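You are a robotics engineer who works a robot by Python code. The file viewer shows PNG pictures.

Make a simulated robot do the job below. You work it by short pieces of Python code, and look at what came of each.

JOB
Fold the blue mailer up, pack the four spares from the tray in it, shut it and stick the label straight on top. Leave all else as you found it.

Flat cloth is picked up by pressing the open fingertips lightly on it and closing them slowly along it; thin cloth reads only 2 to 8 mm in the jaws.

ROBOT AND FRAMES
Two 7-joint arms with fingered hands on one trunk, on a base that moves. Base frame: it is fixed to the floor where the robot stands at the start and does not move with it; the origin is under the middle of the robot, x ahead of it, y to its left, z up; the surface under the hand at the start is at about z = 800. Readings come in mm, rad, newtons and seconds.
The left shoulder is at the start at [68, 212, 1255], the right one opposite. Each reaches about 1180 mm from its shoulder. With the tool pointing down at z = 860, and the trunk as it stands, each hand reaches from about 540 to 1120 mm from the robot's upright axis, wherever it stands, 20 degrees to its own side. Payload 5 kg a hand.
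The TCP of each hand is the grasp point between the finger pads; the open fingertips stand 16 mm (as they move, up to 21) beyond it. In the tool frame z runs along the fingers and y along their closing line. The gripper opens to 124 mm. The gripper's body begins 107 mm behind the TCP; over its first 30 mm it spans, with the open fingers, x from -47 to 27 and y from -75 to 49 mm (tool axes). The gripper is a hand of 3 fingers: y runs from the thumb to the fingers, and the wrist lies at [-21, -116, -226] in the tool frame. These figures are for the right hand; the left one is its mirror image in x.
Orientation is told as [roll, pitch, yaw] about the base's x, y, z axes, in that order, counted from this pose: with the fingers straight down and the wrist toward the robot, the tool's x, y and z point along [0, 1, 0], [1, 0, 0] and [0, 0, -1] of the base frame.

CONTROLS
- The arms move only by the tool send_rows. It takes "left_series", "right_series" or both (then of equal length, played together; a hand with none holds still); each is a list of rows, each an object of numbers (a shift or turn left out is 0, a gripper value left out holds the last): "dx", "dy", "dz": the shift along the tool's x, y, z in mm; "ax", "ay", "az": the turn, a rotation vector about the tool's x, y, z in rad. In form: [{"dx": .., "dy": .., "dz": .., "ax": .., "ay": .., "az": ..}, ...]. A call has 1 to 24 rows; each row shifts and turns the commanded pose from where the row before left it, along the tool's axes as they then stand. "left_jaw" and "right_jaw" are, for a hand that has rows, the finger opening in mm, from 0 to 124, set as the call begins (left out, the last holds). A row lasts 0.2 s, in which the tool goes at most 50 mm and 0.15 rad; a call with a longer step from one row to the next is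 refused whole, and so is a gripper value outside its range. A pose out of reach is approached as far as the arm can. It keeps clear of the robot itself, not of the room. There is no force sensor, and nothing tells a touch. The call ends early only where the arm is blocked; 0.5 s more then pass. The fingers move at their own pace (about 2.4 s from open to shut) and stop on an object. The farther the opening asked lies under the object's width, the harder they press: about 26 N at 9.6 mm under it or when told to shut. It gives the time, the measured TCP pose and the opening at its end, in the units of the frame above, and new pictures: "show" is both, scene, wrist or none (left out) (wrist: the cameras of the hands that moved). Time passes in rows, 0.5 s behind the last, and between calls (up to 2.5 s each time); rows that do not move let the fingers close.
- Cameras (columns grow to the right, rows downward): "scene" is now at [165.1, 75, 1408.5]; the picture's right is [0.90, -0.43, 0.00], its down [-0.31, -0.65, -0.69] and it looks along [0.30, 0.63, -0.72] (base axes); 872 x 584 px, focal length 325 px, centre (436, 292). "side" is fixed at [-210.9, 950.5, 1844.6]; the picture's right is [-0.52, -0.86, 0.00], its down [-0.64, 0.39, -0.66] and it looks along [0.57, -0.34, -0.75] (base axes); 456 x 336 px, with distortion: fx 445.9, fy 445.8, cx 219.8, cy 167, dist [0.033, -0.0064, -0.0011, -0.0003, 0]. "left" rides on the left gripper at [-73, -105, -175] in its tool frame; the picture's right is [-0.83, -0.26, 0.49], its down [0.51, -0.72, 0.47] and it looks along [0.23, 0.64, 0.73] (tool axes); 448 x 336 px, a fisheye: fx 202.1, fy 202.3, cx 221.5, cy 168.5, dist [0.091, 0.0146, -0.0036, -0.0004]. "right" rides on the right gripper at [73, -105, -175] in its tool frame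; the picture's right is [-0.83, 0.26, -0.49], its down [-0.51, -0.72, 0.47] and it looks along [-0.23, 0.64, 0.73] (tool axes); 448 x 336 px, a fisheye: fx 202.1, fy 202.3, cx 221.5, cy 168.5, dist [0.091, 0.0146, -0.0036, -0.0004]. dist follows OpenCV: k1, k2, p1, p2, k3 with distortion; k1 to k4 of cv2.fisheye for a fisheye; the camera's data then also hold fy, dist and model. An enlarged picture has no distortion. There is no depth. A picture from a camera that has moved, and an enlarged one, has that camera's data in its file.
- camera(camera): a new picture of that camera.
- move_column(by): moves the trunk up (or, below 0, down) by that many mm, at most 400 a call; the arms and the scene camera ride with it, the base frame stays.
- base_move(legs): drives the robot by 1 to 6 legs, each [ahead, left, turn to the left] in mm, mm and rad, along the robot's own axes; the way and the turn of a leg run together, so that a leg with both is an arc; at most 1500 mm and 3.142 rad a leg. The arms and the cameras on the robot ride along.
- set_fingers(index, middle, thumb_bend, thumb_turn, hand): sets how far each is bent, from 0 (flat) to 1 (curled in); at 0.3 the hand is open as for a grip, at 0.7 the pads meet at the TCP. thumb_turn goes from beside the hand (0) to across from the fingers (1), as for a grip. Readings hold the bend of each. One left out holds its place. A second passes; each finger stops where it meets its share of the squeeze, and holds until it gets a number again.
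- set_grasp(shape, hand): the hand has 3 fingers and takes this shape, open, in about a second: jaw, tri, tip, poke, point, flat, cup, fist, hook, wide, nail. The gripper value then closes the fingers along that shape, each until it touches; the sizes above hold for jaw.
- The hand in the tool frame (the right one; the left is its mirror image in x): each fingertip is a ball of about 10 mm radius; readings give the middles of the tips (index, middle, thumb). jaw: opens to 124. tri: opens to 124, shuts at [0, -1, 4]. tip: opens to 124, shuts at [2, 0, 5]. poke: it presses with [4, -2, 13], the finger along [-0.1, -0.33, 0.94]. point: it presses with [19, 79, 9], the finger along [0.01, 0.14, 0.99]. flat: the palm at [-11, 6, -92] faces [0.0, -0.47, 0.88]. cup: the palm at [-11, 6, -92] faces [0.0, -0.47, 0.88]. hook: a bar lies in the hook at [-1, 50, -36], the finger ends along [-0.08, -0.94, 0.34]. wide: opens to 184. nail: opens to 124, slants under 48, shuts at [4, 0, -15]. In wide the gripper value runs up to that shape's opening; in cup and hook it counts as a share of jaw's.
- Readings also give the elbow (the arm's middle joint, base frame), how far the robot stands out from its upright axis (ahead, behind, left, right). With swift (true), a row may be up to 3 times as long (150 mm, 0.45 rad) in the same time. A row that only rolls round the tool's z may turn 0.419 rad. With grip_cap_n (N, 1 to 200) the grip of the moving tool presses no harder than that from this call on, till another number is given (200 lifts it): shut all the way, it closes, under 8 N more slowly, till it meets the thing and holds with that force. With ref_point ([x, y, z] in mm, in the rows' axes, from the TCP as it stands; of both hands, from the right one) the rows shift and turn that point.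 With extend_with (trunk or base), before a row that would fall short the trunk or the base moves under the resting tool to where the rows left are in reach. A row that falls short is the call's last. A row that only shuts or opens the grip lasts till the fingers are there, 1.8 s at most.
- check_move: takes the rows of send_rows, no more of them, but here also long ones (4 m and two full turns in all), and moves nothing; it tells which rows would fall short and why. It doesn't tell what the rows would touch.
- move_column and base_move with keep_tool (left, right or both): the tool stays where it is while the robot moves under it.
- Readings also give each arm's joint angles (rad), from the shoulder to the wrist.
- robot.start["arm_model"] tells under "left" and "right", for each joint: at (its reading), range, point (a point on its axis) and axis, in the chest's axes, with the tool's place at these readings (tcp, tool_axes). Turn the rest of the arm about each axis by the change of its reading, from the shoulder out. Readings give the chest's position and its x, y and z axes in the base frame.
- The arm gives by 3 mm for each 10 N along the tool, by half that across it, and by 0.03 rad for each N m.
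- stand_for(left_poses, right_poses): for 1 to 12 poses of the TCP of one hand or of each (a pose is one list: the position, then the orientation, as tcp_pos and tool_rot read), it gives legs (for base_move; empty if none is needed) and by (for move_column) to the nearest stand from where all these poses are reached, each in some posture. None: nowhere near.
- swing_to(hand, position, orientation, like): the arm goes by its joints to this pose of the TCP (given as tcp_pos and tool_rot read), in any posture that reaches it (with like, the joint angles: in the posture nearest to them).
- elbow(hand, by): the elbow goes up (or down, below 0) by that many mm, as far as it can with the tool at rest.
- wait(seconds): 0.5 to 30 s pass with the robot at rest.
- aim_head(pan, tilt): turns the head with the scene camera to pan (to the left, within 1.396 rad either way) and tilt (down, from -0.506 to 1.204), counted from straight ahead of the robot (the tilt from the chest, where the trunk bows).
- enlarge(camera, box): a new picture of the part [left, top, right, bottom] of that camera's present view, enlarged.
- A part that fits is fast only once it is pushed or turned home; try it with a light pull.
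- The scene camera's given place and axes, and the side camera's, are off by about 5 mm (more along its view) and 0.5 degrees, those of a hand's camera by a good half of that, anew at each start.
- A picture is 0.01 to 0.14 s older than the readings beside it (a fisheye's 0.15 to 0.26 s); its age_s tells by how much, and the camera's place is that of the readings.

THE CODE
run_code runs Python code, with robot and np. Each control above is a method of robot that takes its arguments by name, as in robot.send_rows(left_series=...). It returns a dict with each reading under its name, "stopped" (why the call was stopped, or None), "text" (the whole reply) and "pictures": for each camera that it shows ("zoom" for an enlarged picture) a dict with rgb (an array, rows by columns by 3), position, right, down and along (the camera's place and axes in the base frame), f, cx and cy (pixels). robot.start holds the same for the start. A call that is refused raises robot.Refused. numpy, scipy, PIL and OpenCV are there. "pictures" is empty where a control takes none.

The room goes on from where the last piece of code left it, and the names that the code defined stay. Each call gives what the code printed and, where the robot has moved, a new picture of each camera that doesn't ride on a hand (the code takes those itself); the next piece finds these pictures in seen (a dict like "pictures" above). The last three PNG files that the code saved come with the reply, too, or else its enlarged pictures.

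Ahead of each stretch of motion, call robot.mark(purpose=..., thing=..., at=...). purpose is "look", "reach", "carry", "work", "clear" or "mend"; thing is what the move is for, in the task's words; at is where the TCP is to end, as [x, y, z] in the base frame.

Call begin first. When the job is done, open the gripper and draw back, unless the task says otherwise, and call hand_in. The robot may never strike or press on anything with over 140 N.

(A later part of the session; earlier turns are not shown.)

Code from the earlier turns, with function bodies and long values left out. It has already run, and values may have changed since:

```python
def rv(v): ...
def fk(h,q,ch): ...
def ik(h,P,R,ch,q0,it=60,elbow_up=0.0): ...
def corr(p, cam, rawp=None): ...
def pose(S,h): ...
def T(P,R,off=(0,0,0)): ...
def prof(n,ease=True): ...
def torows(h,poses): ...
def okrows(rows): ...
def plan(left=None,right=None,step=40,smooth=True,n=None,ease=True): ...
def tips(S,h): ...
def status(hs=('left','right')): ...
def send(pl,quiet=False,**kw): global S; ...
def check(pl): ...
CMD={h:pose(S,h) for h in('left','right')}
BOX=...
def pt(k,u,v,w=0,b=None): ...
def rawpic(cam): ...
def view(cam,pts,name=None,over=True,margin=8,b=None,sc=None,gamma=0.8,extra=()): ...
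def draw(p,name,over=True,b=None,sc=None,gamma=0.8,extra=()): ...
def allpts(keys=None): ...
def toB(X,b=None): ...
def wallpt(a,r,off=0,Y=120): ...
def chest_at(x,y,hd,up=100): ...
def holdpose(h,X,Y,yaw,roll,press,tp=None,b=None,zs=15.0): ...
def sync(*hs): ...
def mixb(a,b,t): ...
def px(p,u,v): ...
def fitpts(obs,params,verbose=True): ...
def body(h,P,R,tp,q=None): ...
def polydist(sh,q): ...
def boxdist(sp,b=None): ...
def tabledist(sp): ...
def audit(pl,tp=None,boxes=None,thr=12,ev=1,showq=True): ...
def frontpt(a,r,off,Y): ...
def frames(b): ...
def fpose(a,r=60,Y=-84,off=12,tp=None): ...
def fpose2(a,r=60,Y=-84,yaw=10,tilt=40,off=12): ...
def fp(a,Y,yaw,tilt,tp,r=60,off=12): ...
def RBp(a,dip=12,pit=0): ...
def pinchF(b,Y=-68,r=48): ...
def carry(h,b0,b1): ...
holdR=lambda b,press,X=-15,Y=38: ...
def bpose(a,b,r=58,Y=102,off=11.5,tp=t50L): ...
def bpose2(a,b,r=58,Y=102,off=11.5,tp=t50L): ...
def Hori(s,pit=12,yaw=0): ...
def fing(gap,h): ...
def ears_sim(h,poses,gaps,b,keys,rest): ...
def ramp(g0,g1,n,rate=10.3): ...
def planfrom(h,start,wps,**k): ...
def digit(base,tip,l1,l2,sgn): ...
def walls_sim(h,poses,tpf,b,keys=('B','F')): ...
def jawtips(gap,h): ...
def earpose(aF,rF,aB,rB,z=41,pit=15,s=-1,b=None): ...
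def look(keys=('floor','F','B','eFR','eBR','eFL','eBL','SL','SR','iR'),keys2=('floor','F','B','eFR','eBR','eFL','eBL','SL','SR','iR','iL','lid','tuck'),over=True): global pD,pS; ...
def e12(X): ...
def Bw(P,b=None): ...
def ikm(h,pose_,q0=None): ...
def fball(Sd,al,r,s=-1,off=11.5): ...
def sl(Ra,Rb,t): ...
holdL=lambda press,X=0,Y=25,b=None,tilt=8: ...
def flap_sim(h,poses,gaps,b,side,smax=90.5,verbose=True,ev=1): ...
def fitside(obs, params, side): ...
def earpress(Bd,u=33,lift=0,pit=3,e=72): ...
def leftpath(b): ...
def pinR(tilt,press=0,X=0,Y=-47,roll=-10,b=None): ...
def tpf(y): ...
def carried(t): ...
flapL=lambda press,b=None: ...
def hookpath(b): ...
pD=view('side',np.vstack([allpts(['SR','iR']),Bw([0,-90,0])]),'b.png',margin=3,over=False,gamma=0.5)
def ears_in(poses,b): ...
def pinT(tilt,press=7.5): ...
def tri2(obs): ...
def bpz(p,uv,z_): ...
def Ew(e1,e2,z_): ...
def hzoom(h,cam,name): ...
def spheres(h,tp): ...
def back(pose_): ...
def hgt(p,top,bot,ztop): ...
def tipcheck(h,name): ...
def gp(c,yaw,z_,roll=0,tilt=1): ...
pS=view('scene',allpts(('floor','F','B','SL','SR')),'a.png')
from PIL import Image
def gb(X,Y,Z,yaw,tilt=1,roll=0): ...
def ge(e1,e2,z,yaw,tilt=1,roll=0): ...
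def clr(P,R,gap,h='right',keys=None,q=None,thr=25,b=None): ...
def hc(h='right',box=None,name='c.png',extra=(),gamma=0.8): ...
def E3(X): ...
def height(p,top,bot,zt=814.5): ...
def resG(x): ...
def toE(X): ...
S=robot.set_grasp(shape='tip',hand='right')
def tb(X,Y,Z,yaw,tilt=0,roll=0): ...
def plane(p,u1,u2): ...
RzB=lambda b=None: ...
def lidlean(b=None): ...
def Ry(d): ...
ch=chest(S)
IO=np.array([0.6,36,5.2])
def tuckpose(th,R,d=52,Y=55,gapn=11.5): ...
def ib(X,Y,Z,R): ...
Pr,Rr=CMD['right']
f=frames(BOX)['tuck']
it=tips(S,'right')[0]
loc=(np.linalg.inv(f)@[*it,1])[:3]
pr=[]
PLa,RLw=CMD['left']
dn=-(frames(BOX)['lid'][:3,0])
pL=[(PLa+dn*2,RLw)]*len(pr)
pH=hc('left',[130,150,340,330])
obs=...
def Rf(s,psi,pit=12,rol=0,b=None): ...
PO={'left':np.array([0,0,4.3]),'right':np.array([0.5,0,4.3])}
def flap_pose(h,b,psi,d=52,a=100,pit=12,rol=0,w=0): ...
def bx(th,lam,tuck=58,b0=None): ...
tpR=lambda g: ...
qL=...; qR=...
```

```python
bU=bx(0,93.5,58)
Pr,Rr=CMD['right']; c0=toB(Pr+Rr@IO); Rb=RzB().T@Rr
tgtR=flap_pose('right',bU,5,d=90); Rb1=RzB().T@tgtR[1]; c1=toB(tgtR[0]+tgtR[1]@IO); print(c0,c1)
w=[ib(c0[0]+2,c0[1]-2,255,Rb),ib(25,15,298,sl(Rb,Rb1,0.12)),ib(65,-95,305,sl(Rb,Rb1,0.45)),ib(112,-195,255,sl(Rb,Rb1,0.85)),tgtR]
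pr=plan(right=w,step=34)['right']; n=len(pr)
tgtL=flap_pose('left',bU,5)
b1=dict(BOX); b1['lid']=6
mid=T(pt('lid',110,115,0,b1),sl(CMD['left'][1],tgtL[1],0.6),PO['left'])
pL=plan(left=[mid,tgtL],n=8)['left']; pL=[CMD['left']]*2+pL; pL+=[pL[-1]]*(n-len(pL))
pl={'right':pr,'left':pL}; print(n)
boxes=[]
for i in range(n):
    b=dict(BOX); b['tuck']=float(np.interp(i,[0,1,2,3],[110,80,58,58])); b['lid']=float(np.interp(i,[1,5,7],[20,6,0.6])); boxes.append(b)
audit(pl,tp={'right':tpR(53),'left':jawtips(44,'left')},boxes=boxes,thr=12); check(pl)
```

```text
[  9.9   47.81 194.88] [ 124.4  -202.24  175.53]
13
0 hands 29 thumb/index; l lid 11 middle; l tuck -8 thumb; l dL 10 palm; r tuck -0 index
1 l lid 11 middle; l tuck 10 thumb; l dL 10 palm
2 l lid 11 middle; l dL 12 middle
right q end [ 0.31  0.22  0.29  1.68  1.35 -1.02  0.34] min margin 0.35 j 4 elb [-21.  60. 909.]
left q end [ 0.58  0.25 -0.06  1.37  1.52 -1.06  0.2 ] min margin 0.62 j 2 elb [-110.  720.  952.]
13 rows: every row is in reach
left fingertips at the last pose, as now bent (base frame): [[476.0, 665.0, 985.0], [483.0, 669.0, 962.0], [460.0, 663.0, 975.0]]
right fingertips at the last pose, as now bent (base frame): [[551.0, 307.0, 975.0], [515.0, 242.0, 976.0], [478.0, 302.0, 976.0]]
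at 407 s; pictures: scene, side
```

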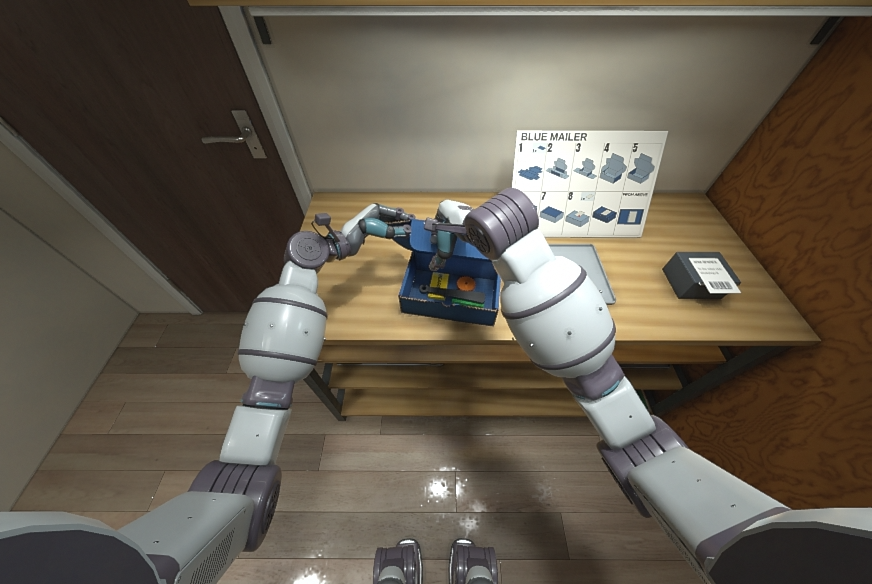

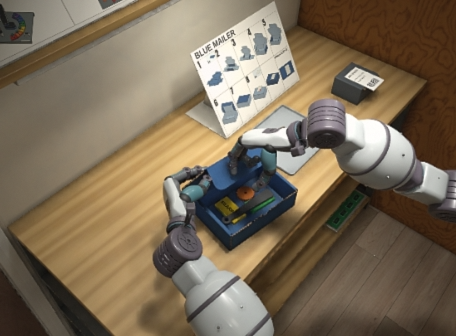

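```python
robot.mark(purpose='reach',thing='dust flaps of the blue mailer',at=[float(x) for x in tgtR[0]])
send(pl,left_jaw=38)
BOX.update(lid=1,tuck=58)
look(('floor','F','lid','tuck','dL','dR'))
pH=hc('right'); draw(pH,'c.png',True,None,2)
```

```text
right P [517.3 299.9 977. ] err [ 0.1 -0.8  0.5] [ 0.  -0.1  0. ] gap 55.4 bend [0.52, 0.93, 0.52, 1.0] elb [-20.9, 60.6, 908.2] 
   tips [[554.1, 307.1, 975.6], [516.0, 240.8, 975.7], [479.3, 301.1, 976.0]] tool [[-0.3, 37.1, 5.7], [-13.5, -4.0, -57.4], [-0.3, -37.9, 3.0]] 
   q [0.314, 0.216, 0.297, 1.674, 1.351, -1.023, 0.332]
left P [469.5 668.  978.3] err [1.1 0.  1.3] [-0.1 -0.2  0.1] gap 38.9 bend [0.57, 0.58, 0.57, 1.0] elb [-110.0, 720.5, 952.2] 
   tips [[499.3, 667.8, 986.2], [498.6, 672.4, 962.6], [441.1, 658.7, 976.7]] tool [[-9.0, 29.1, 5.0], [15.0, 29.3, 5.3], [0.9, -29.8, 3.1]] 
   q [0.581, 0.251, -0.052, 1.372, 1.524, -1.061, 0.192]
L [[119.0, 162.0, 186.0], [119.0, 167.0, 162.0], [60.0, 161.0, 176.0]] R [[126.0, -203.0, 175.0], [79.0, -263.0, 175.0], [51.0, -199.0, 176.0]]
at 410 s; pictures: scene, side, a.png, b.png, c.png
```

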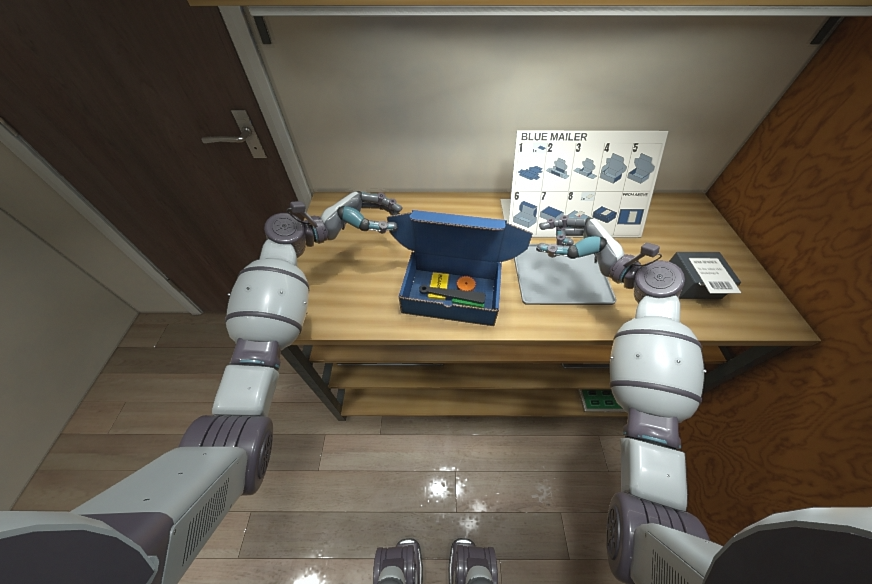

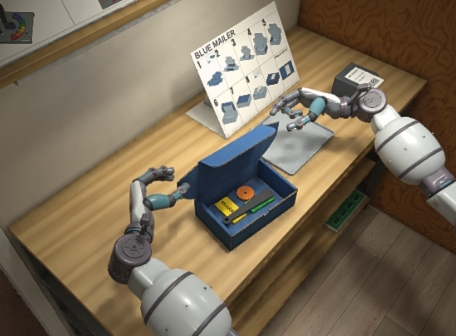

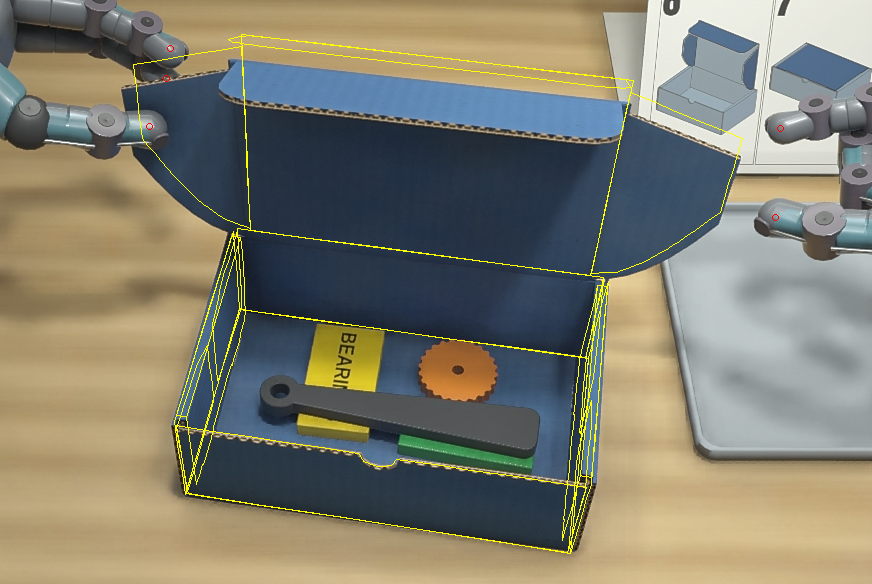

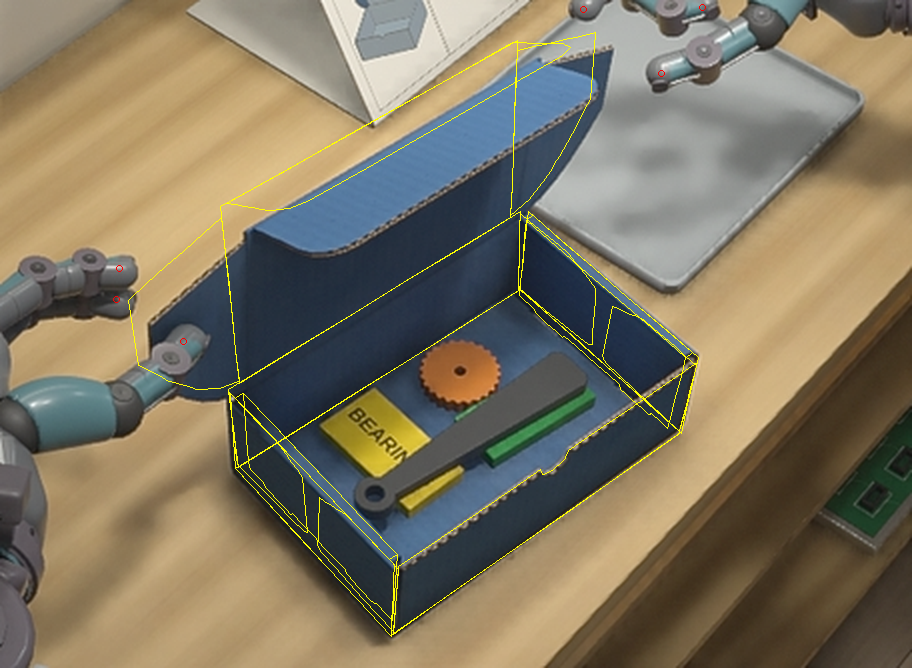

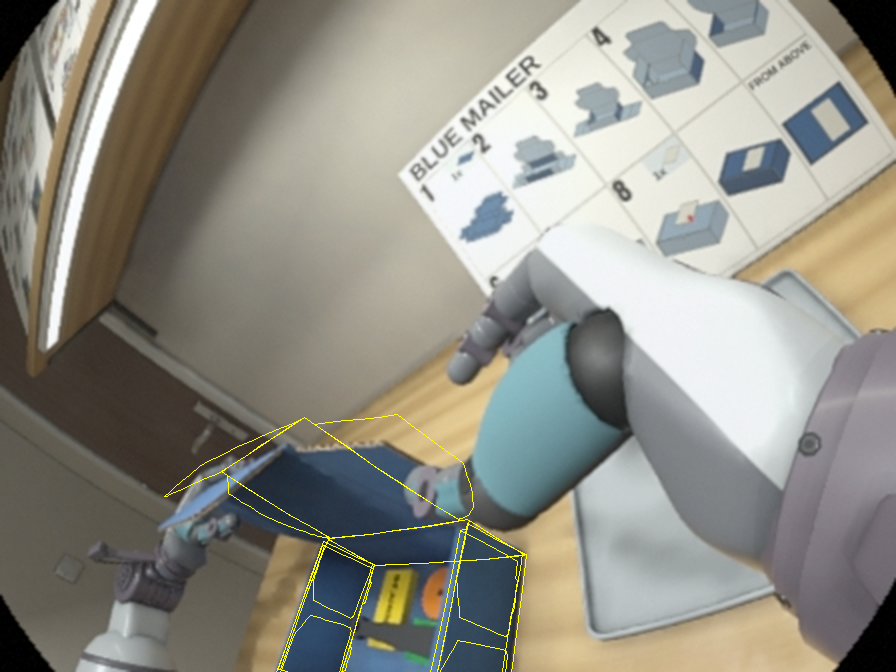

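```python
obs=[(pS,(176,428),'F',(76,-118.3)),(pS,(588,486),'F',(76,118.3)),(pS,(187,494),'F',(0,-118.3)),(pS,(573,552),'F',(0,118.3)),(pS,(379,466),'F',(65,0)),
(pD,(398,568),'F',(76,-118.3)),(pD,(395,635),'F',(0,-118.3)),(pD,(696,361),'F',(76,118.3)),(pD,(682,432),'F',(0,118.3)),
(pS,(230,60),'lid',(150,110)),(pS,(630,103),'lid',(150,-110)),(pD,(246,232),'lid',(150,110)),(pD,(539,61),'lid',(150,-110)),
(pS,(123,88),'dL',(66,-120)),(pS,(740,156),'dR',(66,120)),(pD,(149,326),'dL',(66,-120)),(pD,(612,47),'dR',(66,120)),(pS,(722,215),'dR',(66,65)),(pH,(384,443),'dR',(66,120)),(pH,(290,446),'lid',(150,-110)),
(pS,(250,101),'tuck',(69,88)),(pS,(590,140),'tuck',(69,-88)),(pD,(330,252),'tuck',(69,88)),(pD,(583,103),'tuck',(69,-88))]
fitpts(obs,['x','y','yaw','lid','tuck','dL','dR'])
look(('floor','F','lid','tuck','dL','dR'))
print('lam',180-BOX['B']-BOX['lid'])
for h,k in(('left','dL'),('right','dR')): print(h,(np.c_[tips(S,h),np.ones(3)]@np.linalg.inv(frames(BOX)[k]).T)[:,:3].round(1).tolist())
```

```text
{'x': 402.96, 'y': 492.18, 'yaw': 8.02, 'lid': 8.83, 'tuck': 62.33, 'dL': 3.08, 'dR': 0.26} res [0.6 1.  0.8 3.1 0.9 1.  0.7 0.4 2.9 0.9 0.9 2.3 1.3 0.7 0.7 0.5 0.6 4.4 3.8 2.7 3.6 1.1 9.2 3.9]
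L [[120.0, 160.0, 186.0], [120.0, 165.0, 162.0], [61.0, 160.0, 176.0]] R [[124.0, -204.0, 175.0], [77.0, -265.0, 175.0], [49.0, -200.0, 176.0]]
lam 85.29
left [[47.9, -106.4, -49.1], [52.6, -82.9, -47.3], [50.2, -101.8, 10.4]]
right [[94.2, 95.5, -49.9], [154.6, 99.5, -3.4], [90.0, 102.1, 24.7]]
at 410 s; pictures: a.png, b.png
```

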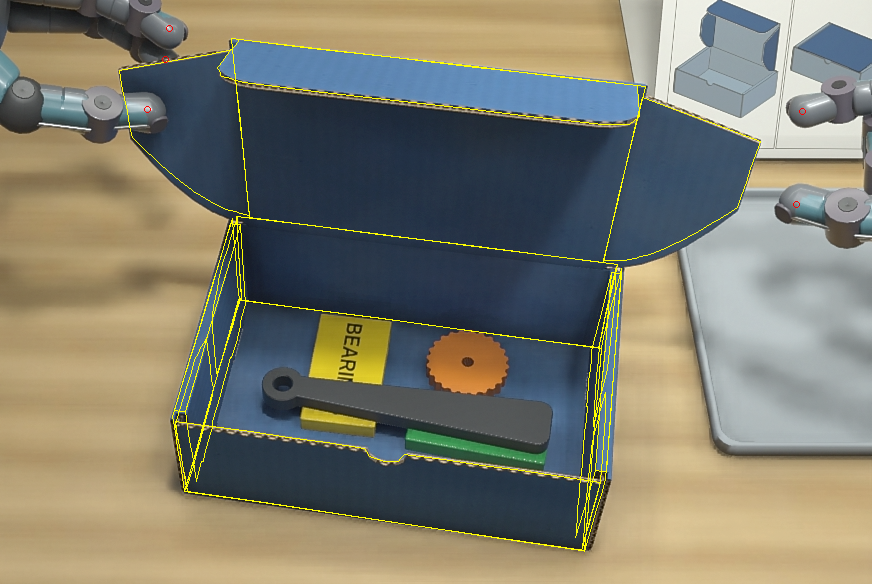

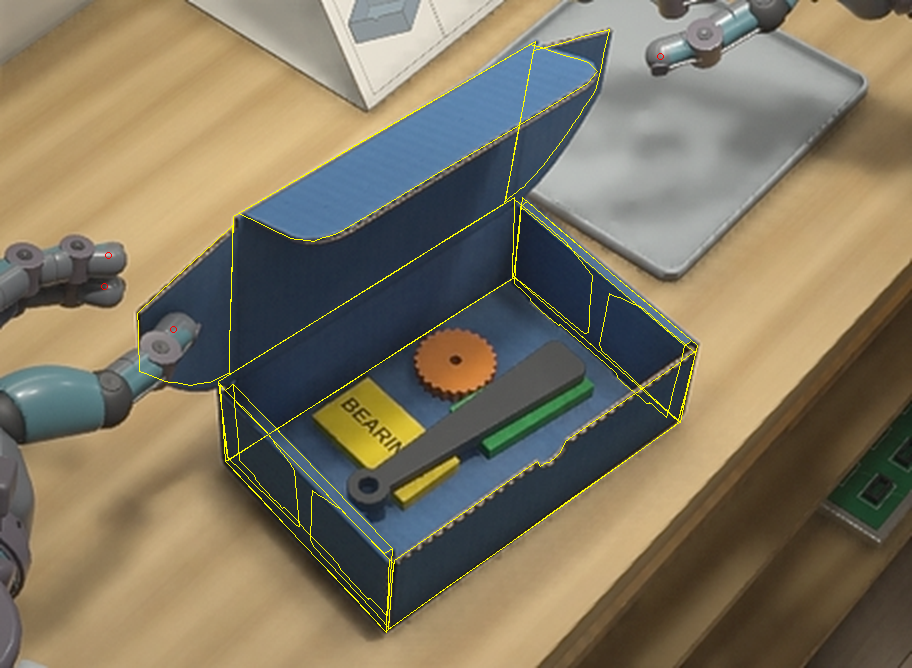

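```python
b0=bx(1,89.5,62); DD=47
tL=flap_pose('left',b0,5,d=DD); tR=flap_pose('right',b0,5,d=DD)
pr=plan(right=[flap_pose('right',bx(1,88,62),5,d=70),tR],n=4)['right']
pL=plan(left=[tL],n=2)['left']; pL+=[pL[-1]]*2
robot.mark(purpose='reach',thing='dust flaps of the blue mailer',at=[float(x) for x in tR[0]])
send({'left':pL,'right':pr},left_jaw=0,right_jaw=44,grip_cap_n=10)
send({'right':[CMD['right']]},right_jaw=0,grip_cap_n=10)
BOX.update(lid=b0['lid'],dL=3,dR=3)
look(('floor','F','lid','tuck','dL','dR'))
for h,k in(('left','dL'),('right','dR')): print(h,(np.c_[tips(S,h),np.ones(3)]@np.linalg.inv(frames(BOX)[k]).T)[:,:3].round(1).tolist())
```

```text
left P [460.2 663.5 977.5] err [0.2 0.5 0.3] [-0.1 -0.1  0.1] gap 8.5 bend [0.69, 0.68, 0.65, 1.0] elb [-119.5, 717.4, 947.1] 
   tips [[470.7, 658.5, 984.1], [473.9, 665.0, 961.7], [442.4, 655.3, 976.7]] tool [[-7.9, 9.1, 5.7], [15.1, 13.7, 4.9], [0.0, -19.2, 4.0]] 
   q [0.555, 0.253, -0.051, 1.41, 1.515, -1.049, 0.211]
right P [503.4 343.6 976.1] err [-1.6 -0.1 -0.6] [-0.  -0.1  0.2] gap 45.3 bend [0.55, 0.93, 0.55, 1.0] elb [-27.6, 59.4, 905.5] 
   tips [[535.2, 350.1, 976.5], [502.7, 284.5, 974.8], [470.7, 345.4, 975.3]] tool [[1.3, 32.1, 4.5], [-13.5, -4.0, -57.4], [0.0, -32.6, 3.7]] 
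   q [0.298, 0.218, 0.206, 1.714, 1.316, -0.948, 0.384]
right P [504.5 343.1 977.3] err [-0.5 -0.6  0.6] [-0.1 -0.   0.2] gap 0.0 bend [0.7, 0.95, 0.67, 1.0] elb [-27.6, 59.4, 905.5] 
   tips [[507.6, 348.3, 980.0], [502.0, 281.8, 976.9], [488.9, 345.0, 977.0]] tool [[3.7, 3.4, 4.3], [-13.2, -5.9, -59.6], [0.3, -15.5, 2.8]] 
   q [0.298, 0.218, 0.208, 1.712, 1.316, -0.948, 0.384]
L [[85.0, 155.0, 184.0], [86.0, 162.0, 160.0], [66.0, 157.0, 176.0]] R [[84.0, -157.0, 180.0], [69.0, -222.0, 176.0], [65.0, -158.0, 177.0]]
left [[45.0, -108.1, -6.3], [51.4, -84.2, -7.4], [48.0, -100.1, 12.9]]
right [[46.9, 103.7, -4.6], [112.6, 100.7, 6.8], [48.5, 100.9, 14.4]]
at 414 s; pictures: scene, side, a.png, b.png
```

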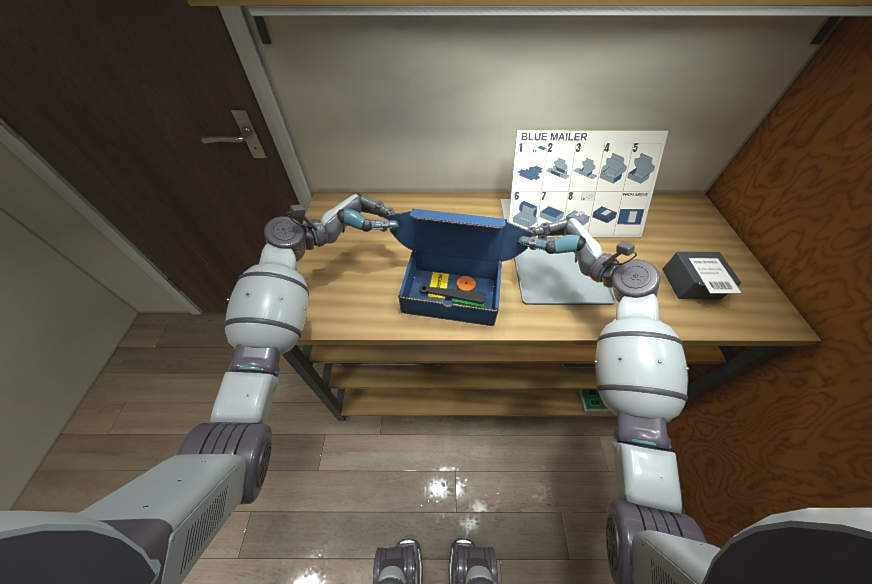

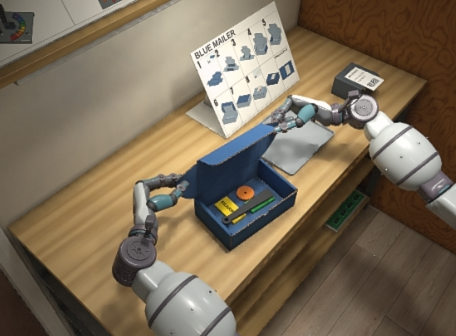

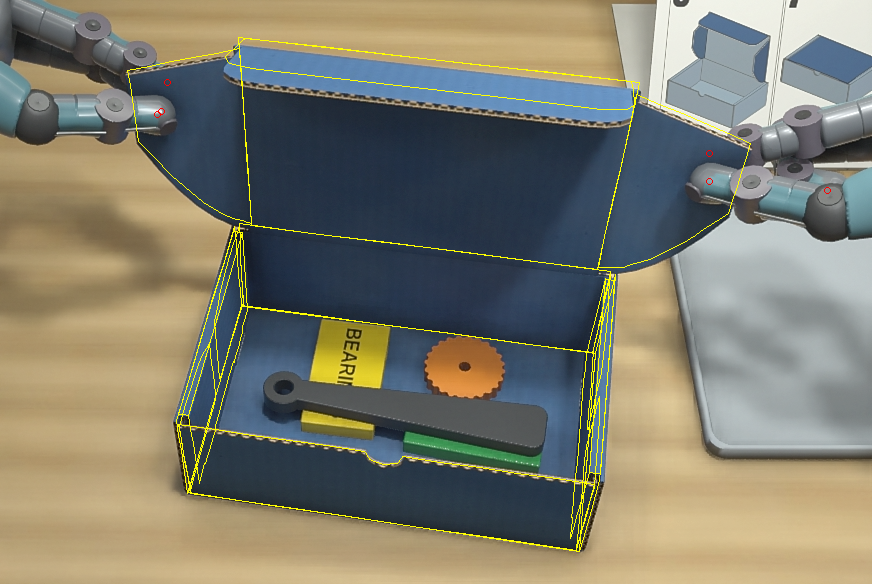

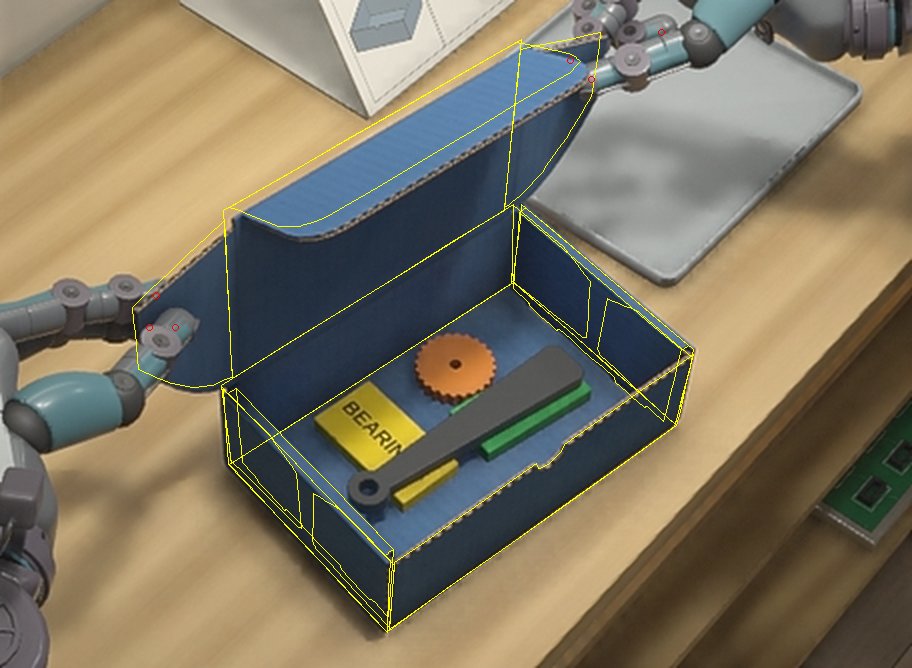

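```python
status()
def mid(h):
    t=np.array(S[h+'_fingertips']); f=t[0] if h=='right' else (t[0]*2+t[1])/3
    return (f+t[2])/2
for h in PO: PO[h]=mid(h)
print(PO)
pc={h:CMD[h][0]+CMD[h][1]@PO[h] for h in PO}
# lid angle from the two pinch points
lam0=87.3; bb=bx(3,lam0,62)
LOC={h:(np.linalg.inv(frames(bb)['dL' if h=='left' else 'dR'])@[*pc[h],1])[:3] for h in PO}; print(LOC)
def fp(h,th,lam,psi,dz=0,pit=12,rol=0,b0=None):
    b=bx(th,lam,62,b0); P,R=flap_pose(h,b,psi,d=LOC[h][0],a=abs(LOC[h][1]),pit=pit,rol=rol); return (P+[0,0,dz],R)
seq=[(5,87.5,11),(10,88,19),(16,88.5,27),(23,89,35),(31,89,43),(40,89,50),(50,89,55),(61,89,58),(72,89,58),(83,88.5,58),(92,88,58),(97,88,58)]
pl={h:[fp(h,*s_,dz=-1.0*min(1,(i+1)/3)) for i,s_ in enumerate(seq)] for h in PO}
print([okrows(torows(h,pl[h])) for h in pl]); check(pl)
```

```text
left P [460.6 663.8 977.2] err [0.6 0.8 0. ] [-0.1 -0.1  0.1] gap 0.1 bend [0.71, 0.71, 0.67, 1.0] elb [-119.5, 717.4, 947.1] 
   tips [[465.8, 657.9, 984.4], [465.8, 664.3, 960.5], [446.4, 657.1, 976.3]] tool [[-8.5, 3.7, 5.3], [16.2, 5.2, 4.1], [0.2, -15.3, 3.4]] 
   q [0.555, 0.253, -0.051, 1.41, 1.515, -1.049, 0.211]
right P [504.5 343.1 977.3] err [-0.5 -0.6  0.6] [-0.1 -0.   0.2] gap 0.0 bend [0.7, 0.95, 0.67, 1.0] elb [-27.6, 59.4, 905.5] 
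   tips [[507.6, 348.3, 980.0], [502.0, 281.8, 976.9], [488.9, 345.0, 977.0]] tool [[3.7, 3.4, 4.3], [-13.2, -5.9, -59.6], [0.3, -15.5, 2.8]] 
   q [0.298, 0.218, 0.208, 1.712, 1.316, -0.948, 0.384]
{'left': array([-0.03, -5.55,  4.15]), 'right': array([ 2.  , -6.05,  3.55])}
{'left': array([  46.72, -100.28,    0.07]), 'right': array([ 46.98, 101.86,   0.5 ])}
[True, True]
12 rows: every row is in reach
left fingertips at the last pose, as now bent (base frame): [[427.0, 608.0, 982.0], [422.0, 611.0, 958.0], [416.0, 592.0, 974.0]]
right fingertips at the last pose, as now bent (base frame): [[454.0, 388.0, 977.0], [399.0, 350.0, 974.0], [443.0, 400.0, 973.0]]
at 414 s; pictures: scene, side
```

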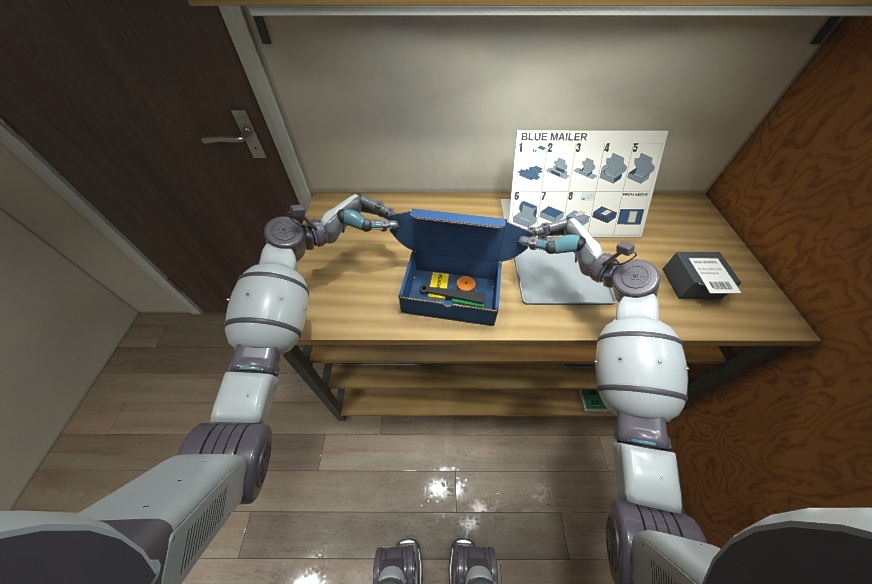

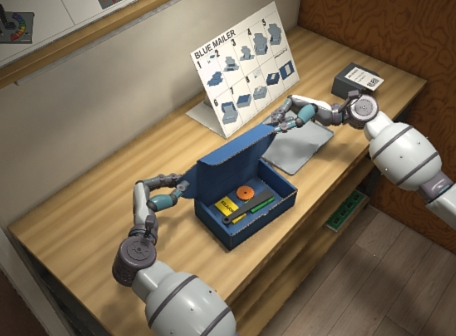

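```python
sq=np.array([(3,87.3,5)]+seq,float); u=prof(16)*(len(sq)-1)
sq2=np.stack([np.interp(u,np.arange(len(sq)),sq[:,k]) for k in range(3)],1)
pl={h:[fp(h,*s_,dz=-1.0*min(1,(i+1)/3)) for i,s_ in enumerate(sq2)] for h in PO}
robot.mark(purpose='work',thing='dust flaps of the blue mailer',at=[float(x) for x in pl['right'][-1][0]])
send(pl)
BOX.update(bx(97,88,66))
look(('floor','F','lid','tuck','dL','dR'))
for h,k in(('left','dL'),('right','dR')): print(h,(np.c_[tips(S,h),np.ones(3)]@np.linalg.inv(frames(BOX)[k]).T)[:,:3].round(1).tolist())
pHL=corr(rawpic('left'),'left'); pHR=corr(rawpic('right'),'right')
draw(pHL,'l.png',True,None,2); draw(pHR,'r.png',True,None,2)
I=Image.new('RGB',(1792,672)); I.paste(Image.open('l.png'),(0,0)); I.paste(Image.open('r.png'),(896,0)); I.save('c.png')
Image.open('a.png').save('a.png'); Image.open('b.png').save('b.png'); I.save('c.png')
```

```text
left P [417.9 614.  975.7] err [-1.2  7.3  1. ] [-0.1 -0.1  1.2] gap 0.1 bend [0.7, 0.71, 0.67, 1.0] elb [-138.5, 907.1, 1087.0] 
   tips [[426.4, 617.6, 983.3], [420.5, 618.0, 959.6], [416.0, 598.1, 976.3]] tool [[-8.8, 6.6, 4.7], [15.6, 4.7, 4.1], [-1.5, -15.4, 4.2]] 
   q [0.881, 0.759, -1.354, 1.953, 2.531, 1.108, -0.047]
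right P [451.7 380.9 974.4] err [ 1.4 -5.4  0.1] [-0.2 -0.  -1.1] gap 0.0 bend [0.67, 1.0, 0.66, 1.0] elb [52.5, -88.7, 993.5] 
   tips [[459.1, 380.8, 977.5], [393.5, 337.7, 977.4], [444.1, 395.3, 975.0]] tool [[4.2, 4.7, 4.9], [-12.3, -3.0, -71.4], [1.3, -16.0, 2.9]] 
   q [0.436, 0.674, -0.871, 2.051, 2.396, 1.274, -0.271]
L [[41.0, 121.0, 183.0], [35.0, 122.0, 159.0], [28.0, 103.0, 176.0]] R [[40.0, -118.0, 177.0], [-31.0, -152.0, 177.0], [27.0, -102.0, 175.0]]
left [[36.3, -108.4, -15.5], [42.7, -84.9, -17.5], [51.6, -101.8, 0.7]]
right [[37.5, 102.6, -12.8], [103.8, 105.0, -54.7], [52.3, 100.6, 2.0]]
at 422 s; pictures: scene, side, a.png, b.png, c.png
```

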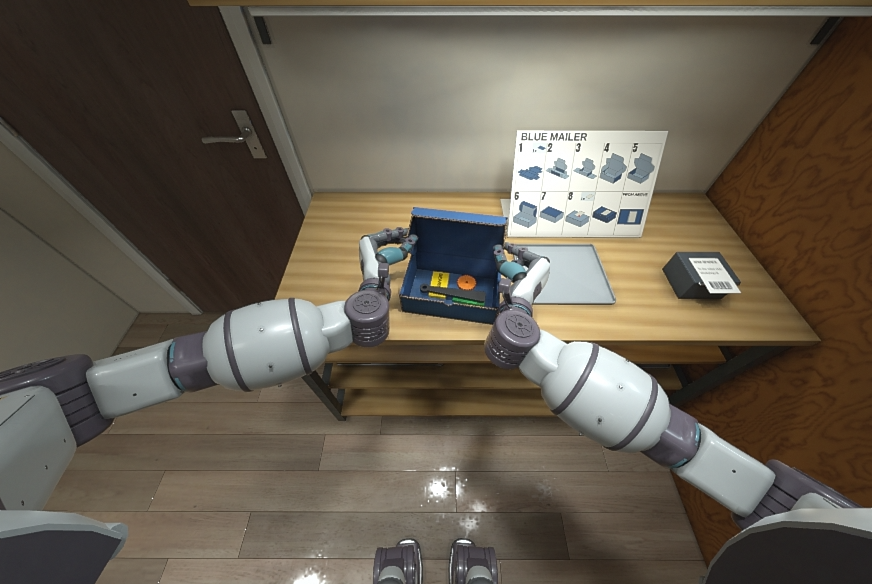

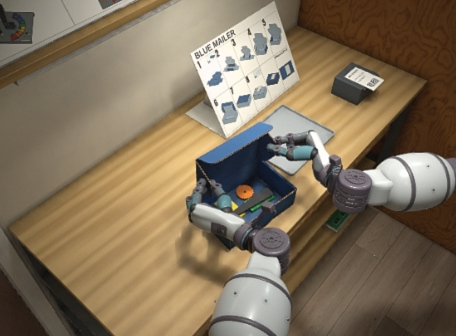

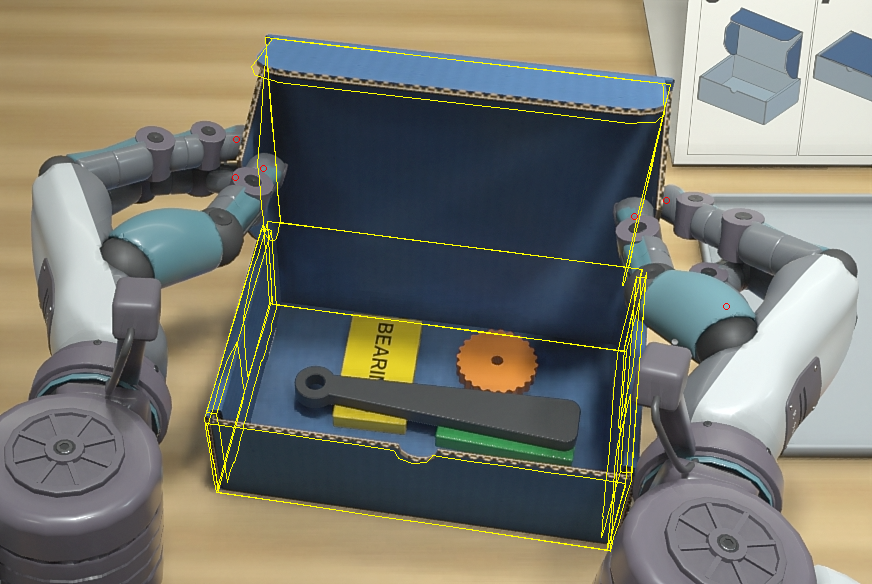

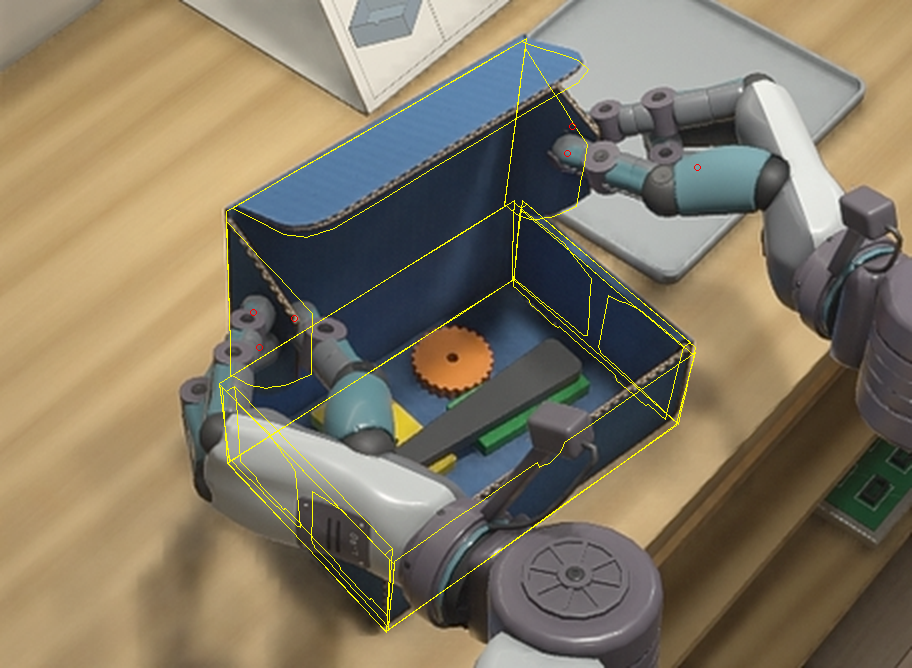

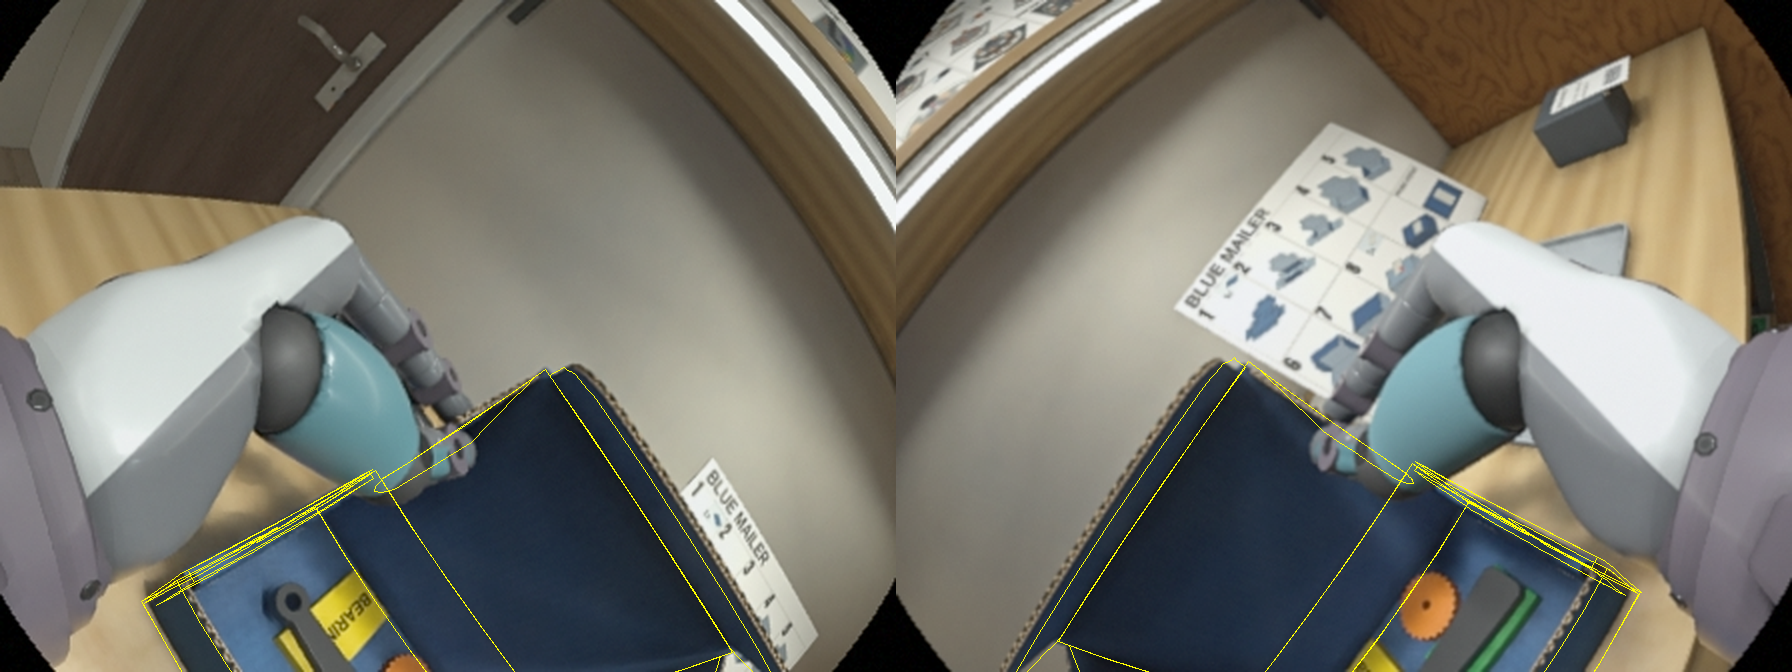

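```python
obs=[(pS,(210,420),'F',(76,-118.3)),(pS,(625,475),'F',(76,118.3)),(pS,(219,488),'F',(0,-118.3)),(pS,(415,461),'F',(65,0)),
(pD,(393,628),'F',(0,-118.3)),(pD,(692,346),'F',(76,118.3)),(pD,(678,421),'F',(0,118.3)),
(pS,(266,36),'lid',(150,110)),(pS,(673,78),'lid',(150,-110)),(pD,(227,208),'lid',(150,110)),(pD,(523,38),'lid',(150,-110)),
(pS,(243,160),'dL',(66,-120)),(pD,(297,320),'dL',(66,-120)),(pD,(595,135),'dR',(66,120)),(pS,(663,200),'dR',(66,120)),
(pS,(285,76),'tuck',(69,88)),(pS,(628,111),'tuck',(69,-88)),(pD,(312,227),'tuck',(69,88)),(pD,(568,79),'tuck',(69,-88))]
fitpts(obs,['x','y','yaw','lid','tuck','dL','dR'])
print('lam',180-BOX['B']-BOX['lid'])
for h,k in(('left','dL'),('right','dR')): print(h,(np.c_[tips(S,h),np.ones(3)]@np.linalg.inv(frames(BOX)[k]).T)[:,:3].round(1).tolist())
pA=view('scene',allpts(('dL',)),'a.png',margin=10,extra=tips(S,'left'),gamma=0.6)
pB=view('scene',allpts(('dR',)),'b.png',margin=10,extra=tips(S,'right'),gamma=0.6)
pC=view('side',allpts(('dL','dR')),'c.png',margin=6,gamma=0.6)
print(S['text'][-700:])
```

```text
{'x': 405.35, 'y': 492.41, 'yaw': 8.51, 'lid': 5.37, 'tuck': 65.76, 'dL': 89.23, 'dR': 87.74} res [1.1 2.4 2.1 0.5 3.  1.5 3.2 1.2 1.7 2.7 2.8 1.3 1.  2.2 3.6 2.7 1.7 8.2 2.8]
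lam 88.75
left [[40.8, -108.0, -10.2], [47.1, -84.3, -11.4], [53.9, -101.2, 7.8]]
right [[43.8, 102.2, -6.6], [116.3, 103.6, -36.7], [55.9, 100.0, 10.4]]
_rot: [1.359, -0.003, -0.891]
right_finger_gap: 0.0
right_shape: tip
right_bend: [0.67, 1.0, 0.66, 1.0]
right_fingertips: [[4.2, 4.7, 4.9], [-12.3, -3.0, -71.4], [1.3, -16.0, 2.9]]
right_joint angles: [0.436, 0.674, -0.871, 2.051, 2.396, 1.274, -0.271]
right_elbow: [52.5, -88.7, 993.5]
left joints allow a turn about the tool's z of: [4.363, -0.349]
right joints allow a turn about the tool's z of: [0.698, -6.283]
trunk travel left (down, up): [-548.0, 15.0]
robot x, y, heading: [-225.2, 334.1, 0.316]
stands out: [722.0, 260.0, 599.0, 581.0]
chest position: [-230.2, 335.2, 1368.8]
chest axes: [[0.936, 0.302, -0.1807], [-0.307, 0.9517, 0.0], [0.172, 0.0554, 0.9835]]
head pan, tilt: [0.0, 0.922]
at 422 s; pictures: a.png, b.png, c.png
```

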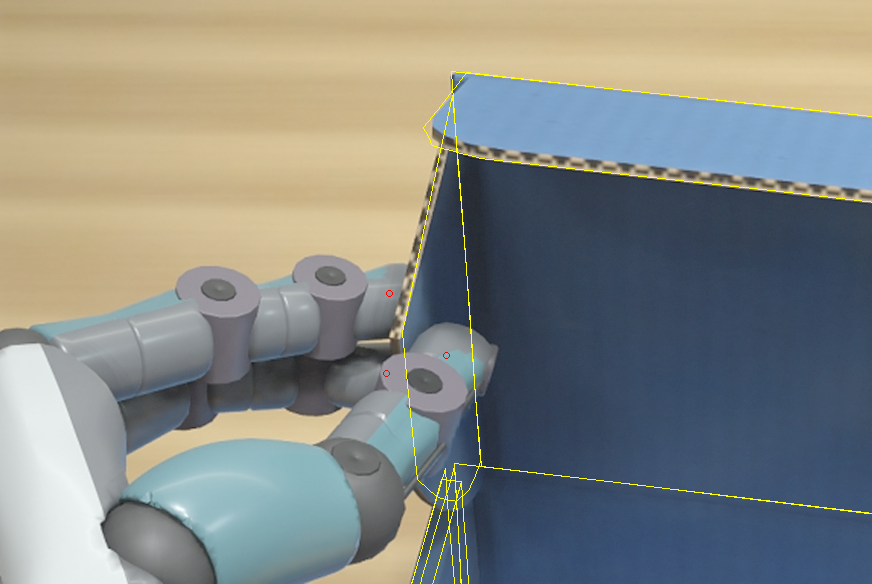

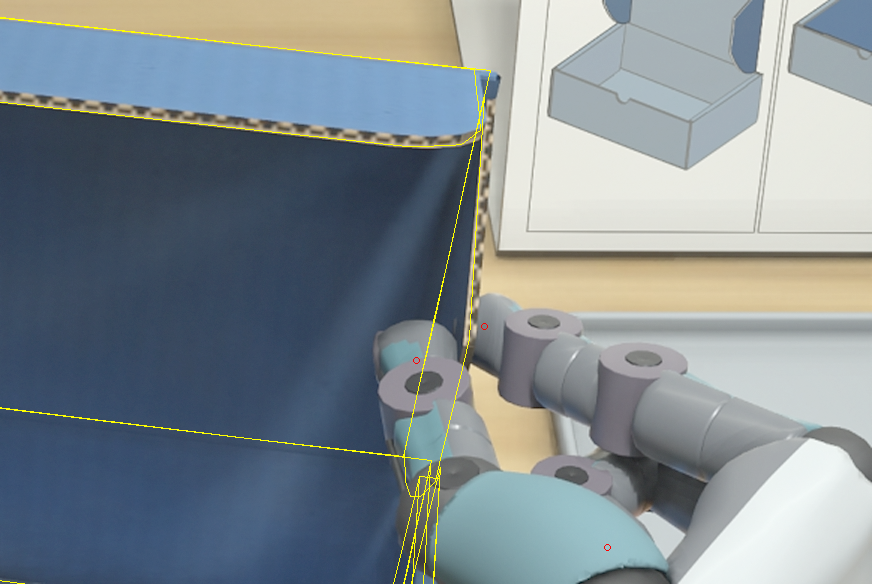

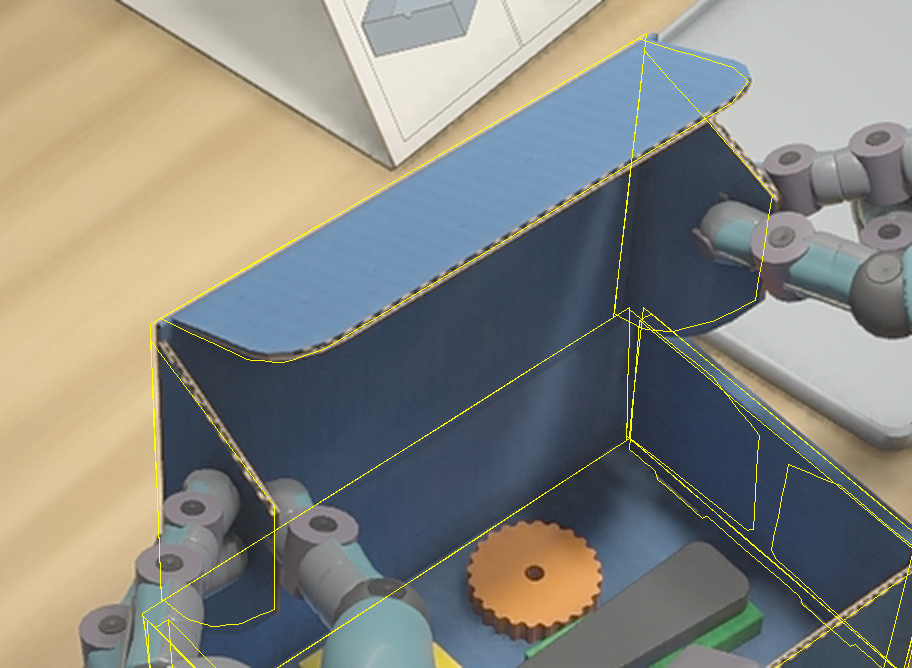

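```python
bF=dict(BOX); lamF=180-BOX['B']-BOX['lid']
MAT={'left':(47.5,-101),'right':(49.5,101)}; KEY={'left':'dL','right':'dR'}
base={h:CMD[h] for h in PO}
def lower(h,th,lam,extra=0):
    b=dict(bF); b[KEY[h]]=th; b['lid']=180-b['B']-lam; s=1 if h=='left' else -1
    d=pt(KEY[h],*MAT[h],0,b)-pt(KEY[h],*MAT[h],0,bF)
    return (base[h][0]+d+RzB()@np.array([0,-s*extra,0]),base[h][1])
seq=[(92,88.5,0.4),(96,87,1),(97,83.5,1),(97,79,1),(97,74,1),(97,69,1),(97,64,1),(96.5,59,1),(96,55,1),(95,52,1),(94,50.5,1)]
pl={h:[lower(h,*s_) for s_ in seq] for h in PO}
boxes=[bx(t,l,66) for t,l,_ in seq]
plA={h:[(P+(pose(S,h)[0]-CMD[h][0]),R) for P,R in pl[h]] for h in PO}
for i in(0,5,8,10):
    for h in PO:
        d=boxdist(body(h,*plA[h][i],S[h+'_fingertips'] if h=='left' else tpR(0)),boxes[i]); print(i,h,{k:(round(v[0]),v[1]) for k,v in d.items() if v[0]<22 and k not in('dL','dR')})
check(pl)
```

```text
0 left {}
0 right {}
5 left {}
5 right {}
8 left {}
8 right {}
10 left {'SL': (18, 'middle'), 'tL': (18, 'middle'), 'iL': (18, 'middle')}
10 right {}
11 rows: every row is in reach
left fingertips at the last pose, as now bent (base frame): [[378.0, 597.0, 930.0], [372.0, 598.0, 907.0], [367.0, 578.0, 922.0]]
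right fingertips at the last pose, as now bent (base frame): [[406.0, 385.0, 924.0], [341.0, 341.0, 923.0], [391.0, 399.0, 922.0]]
at 422 s; pictures: scene, side
```

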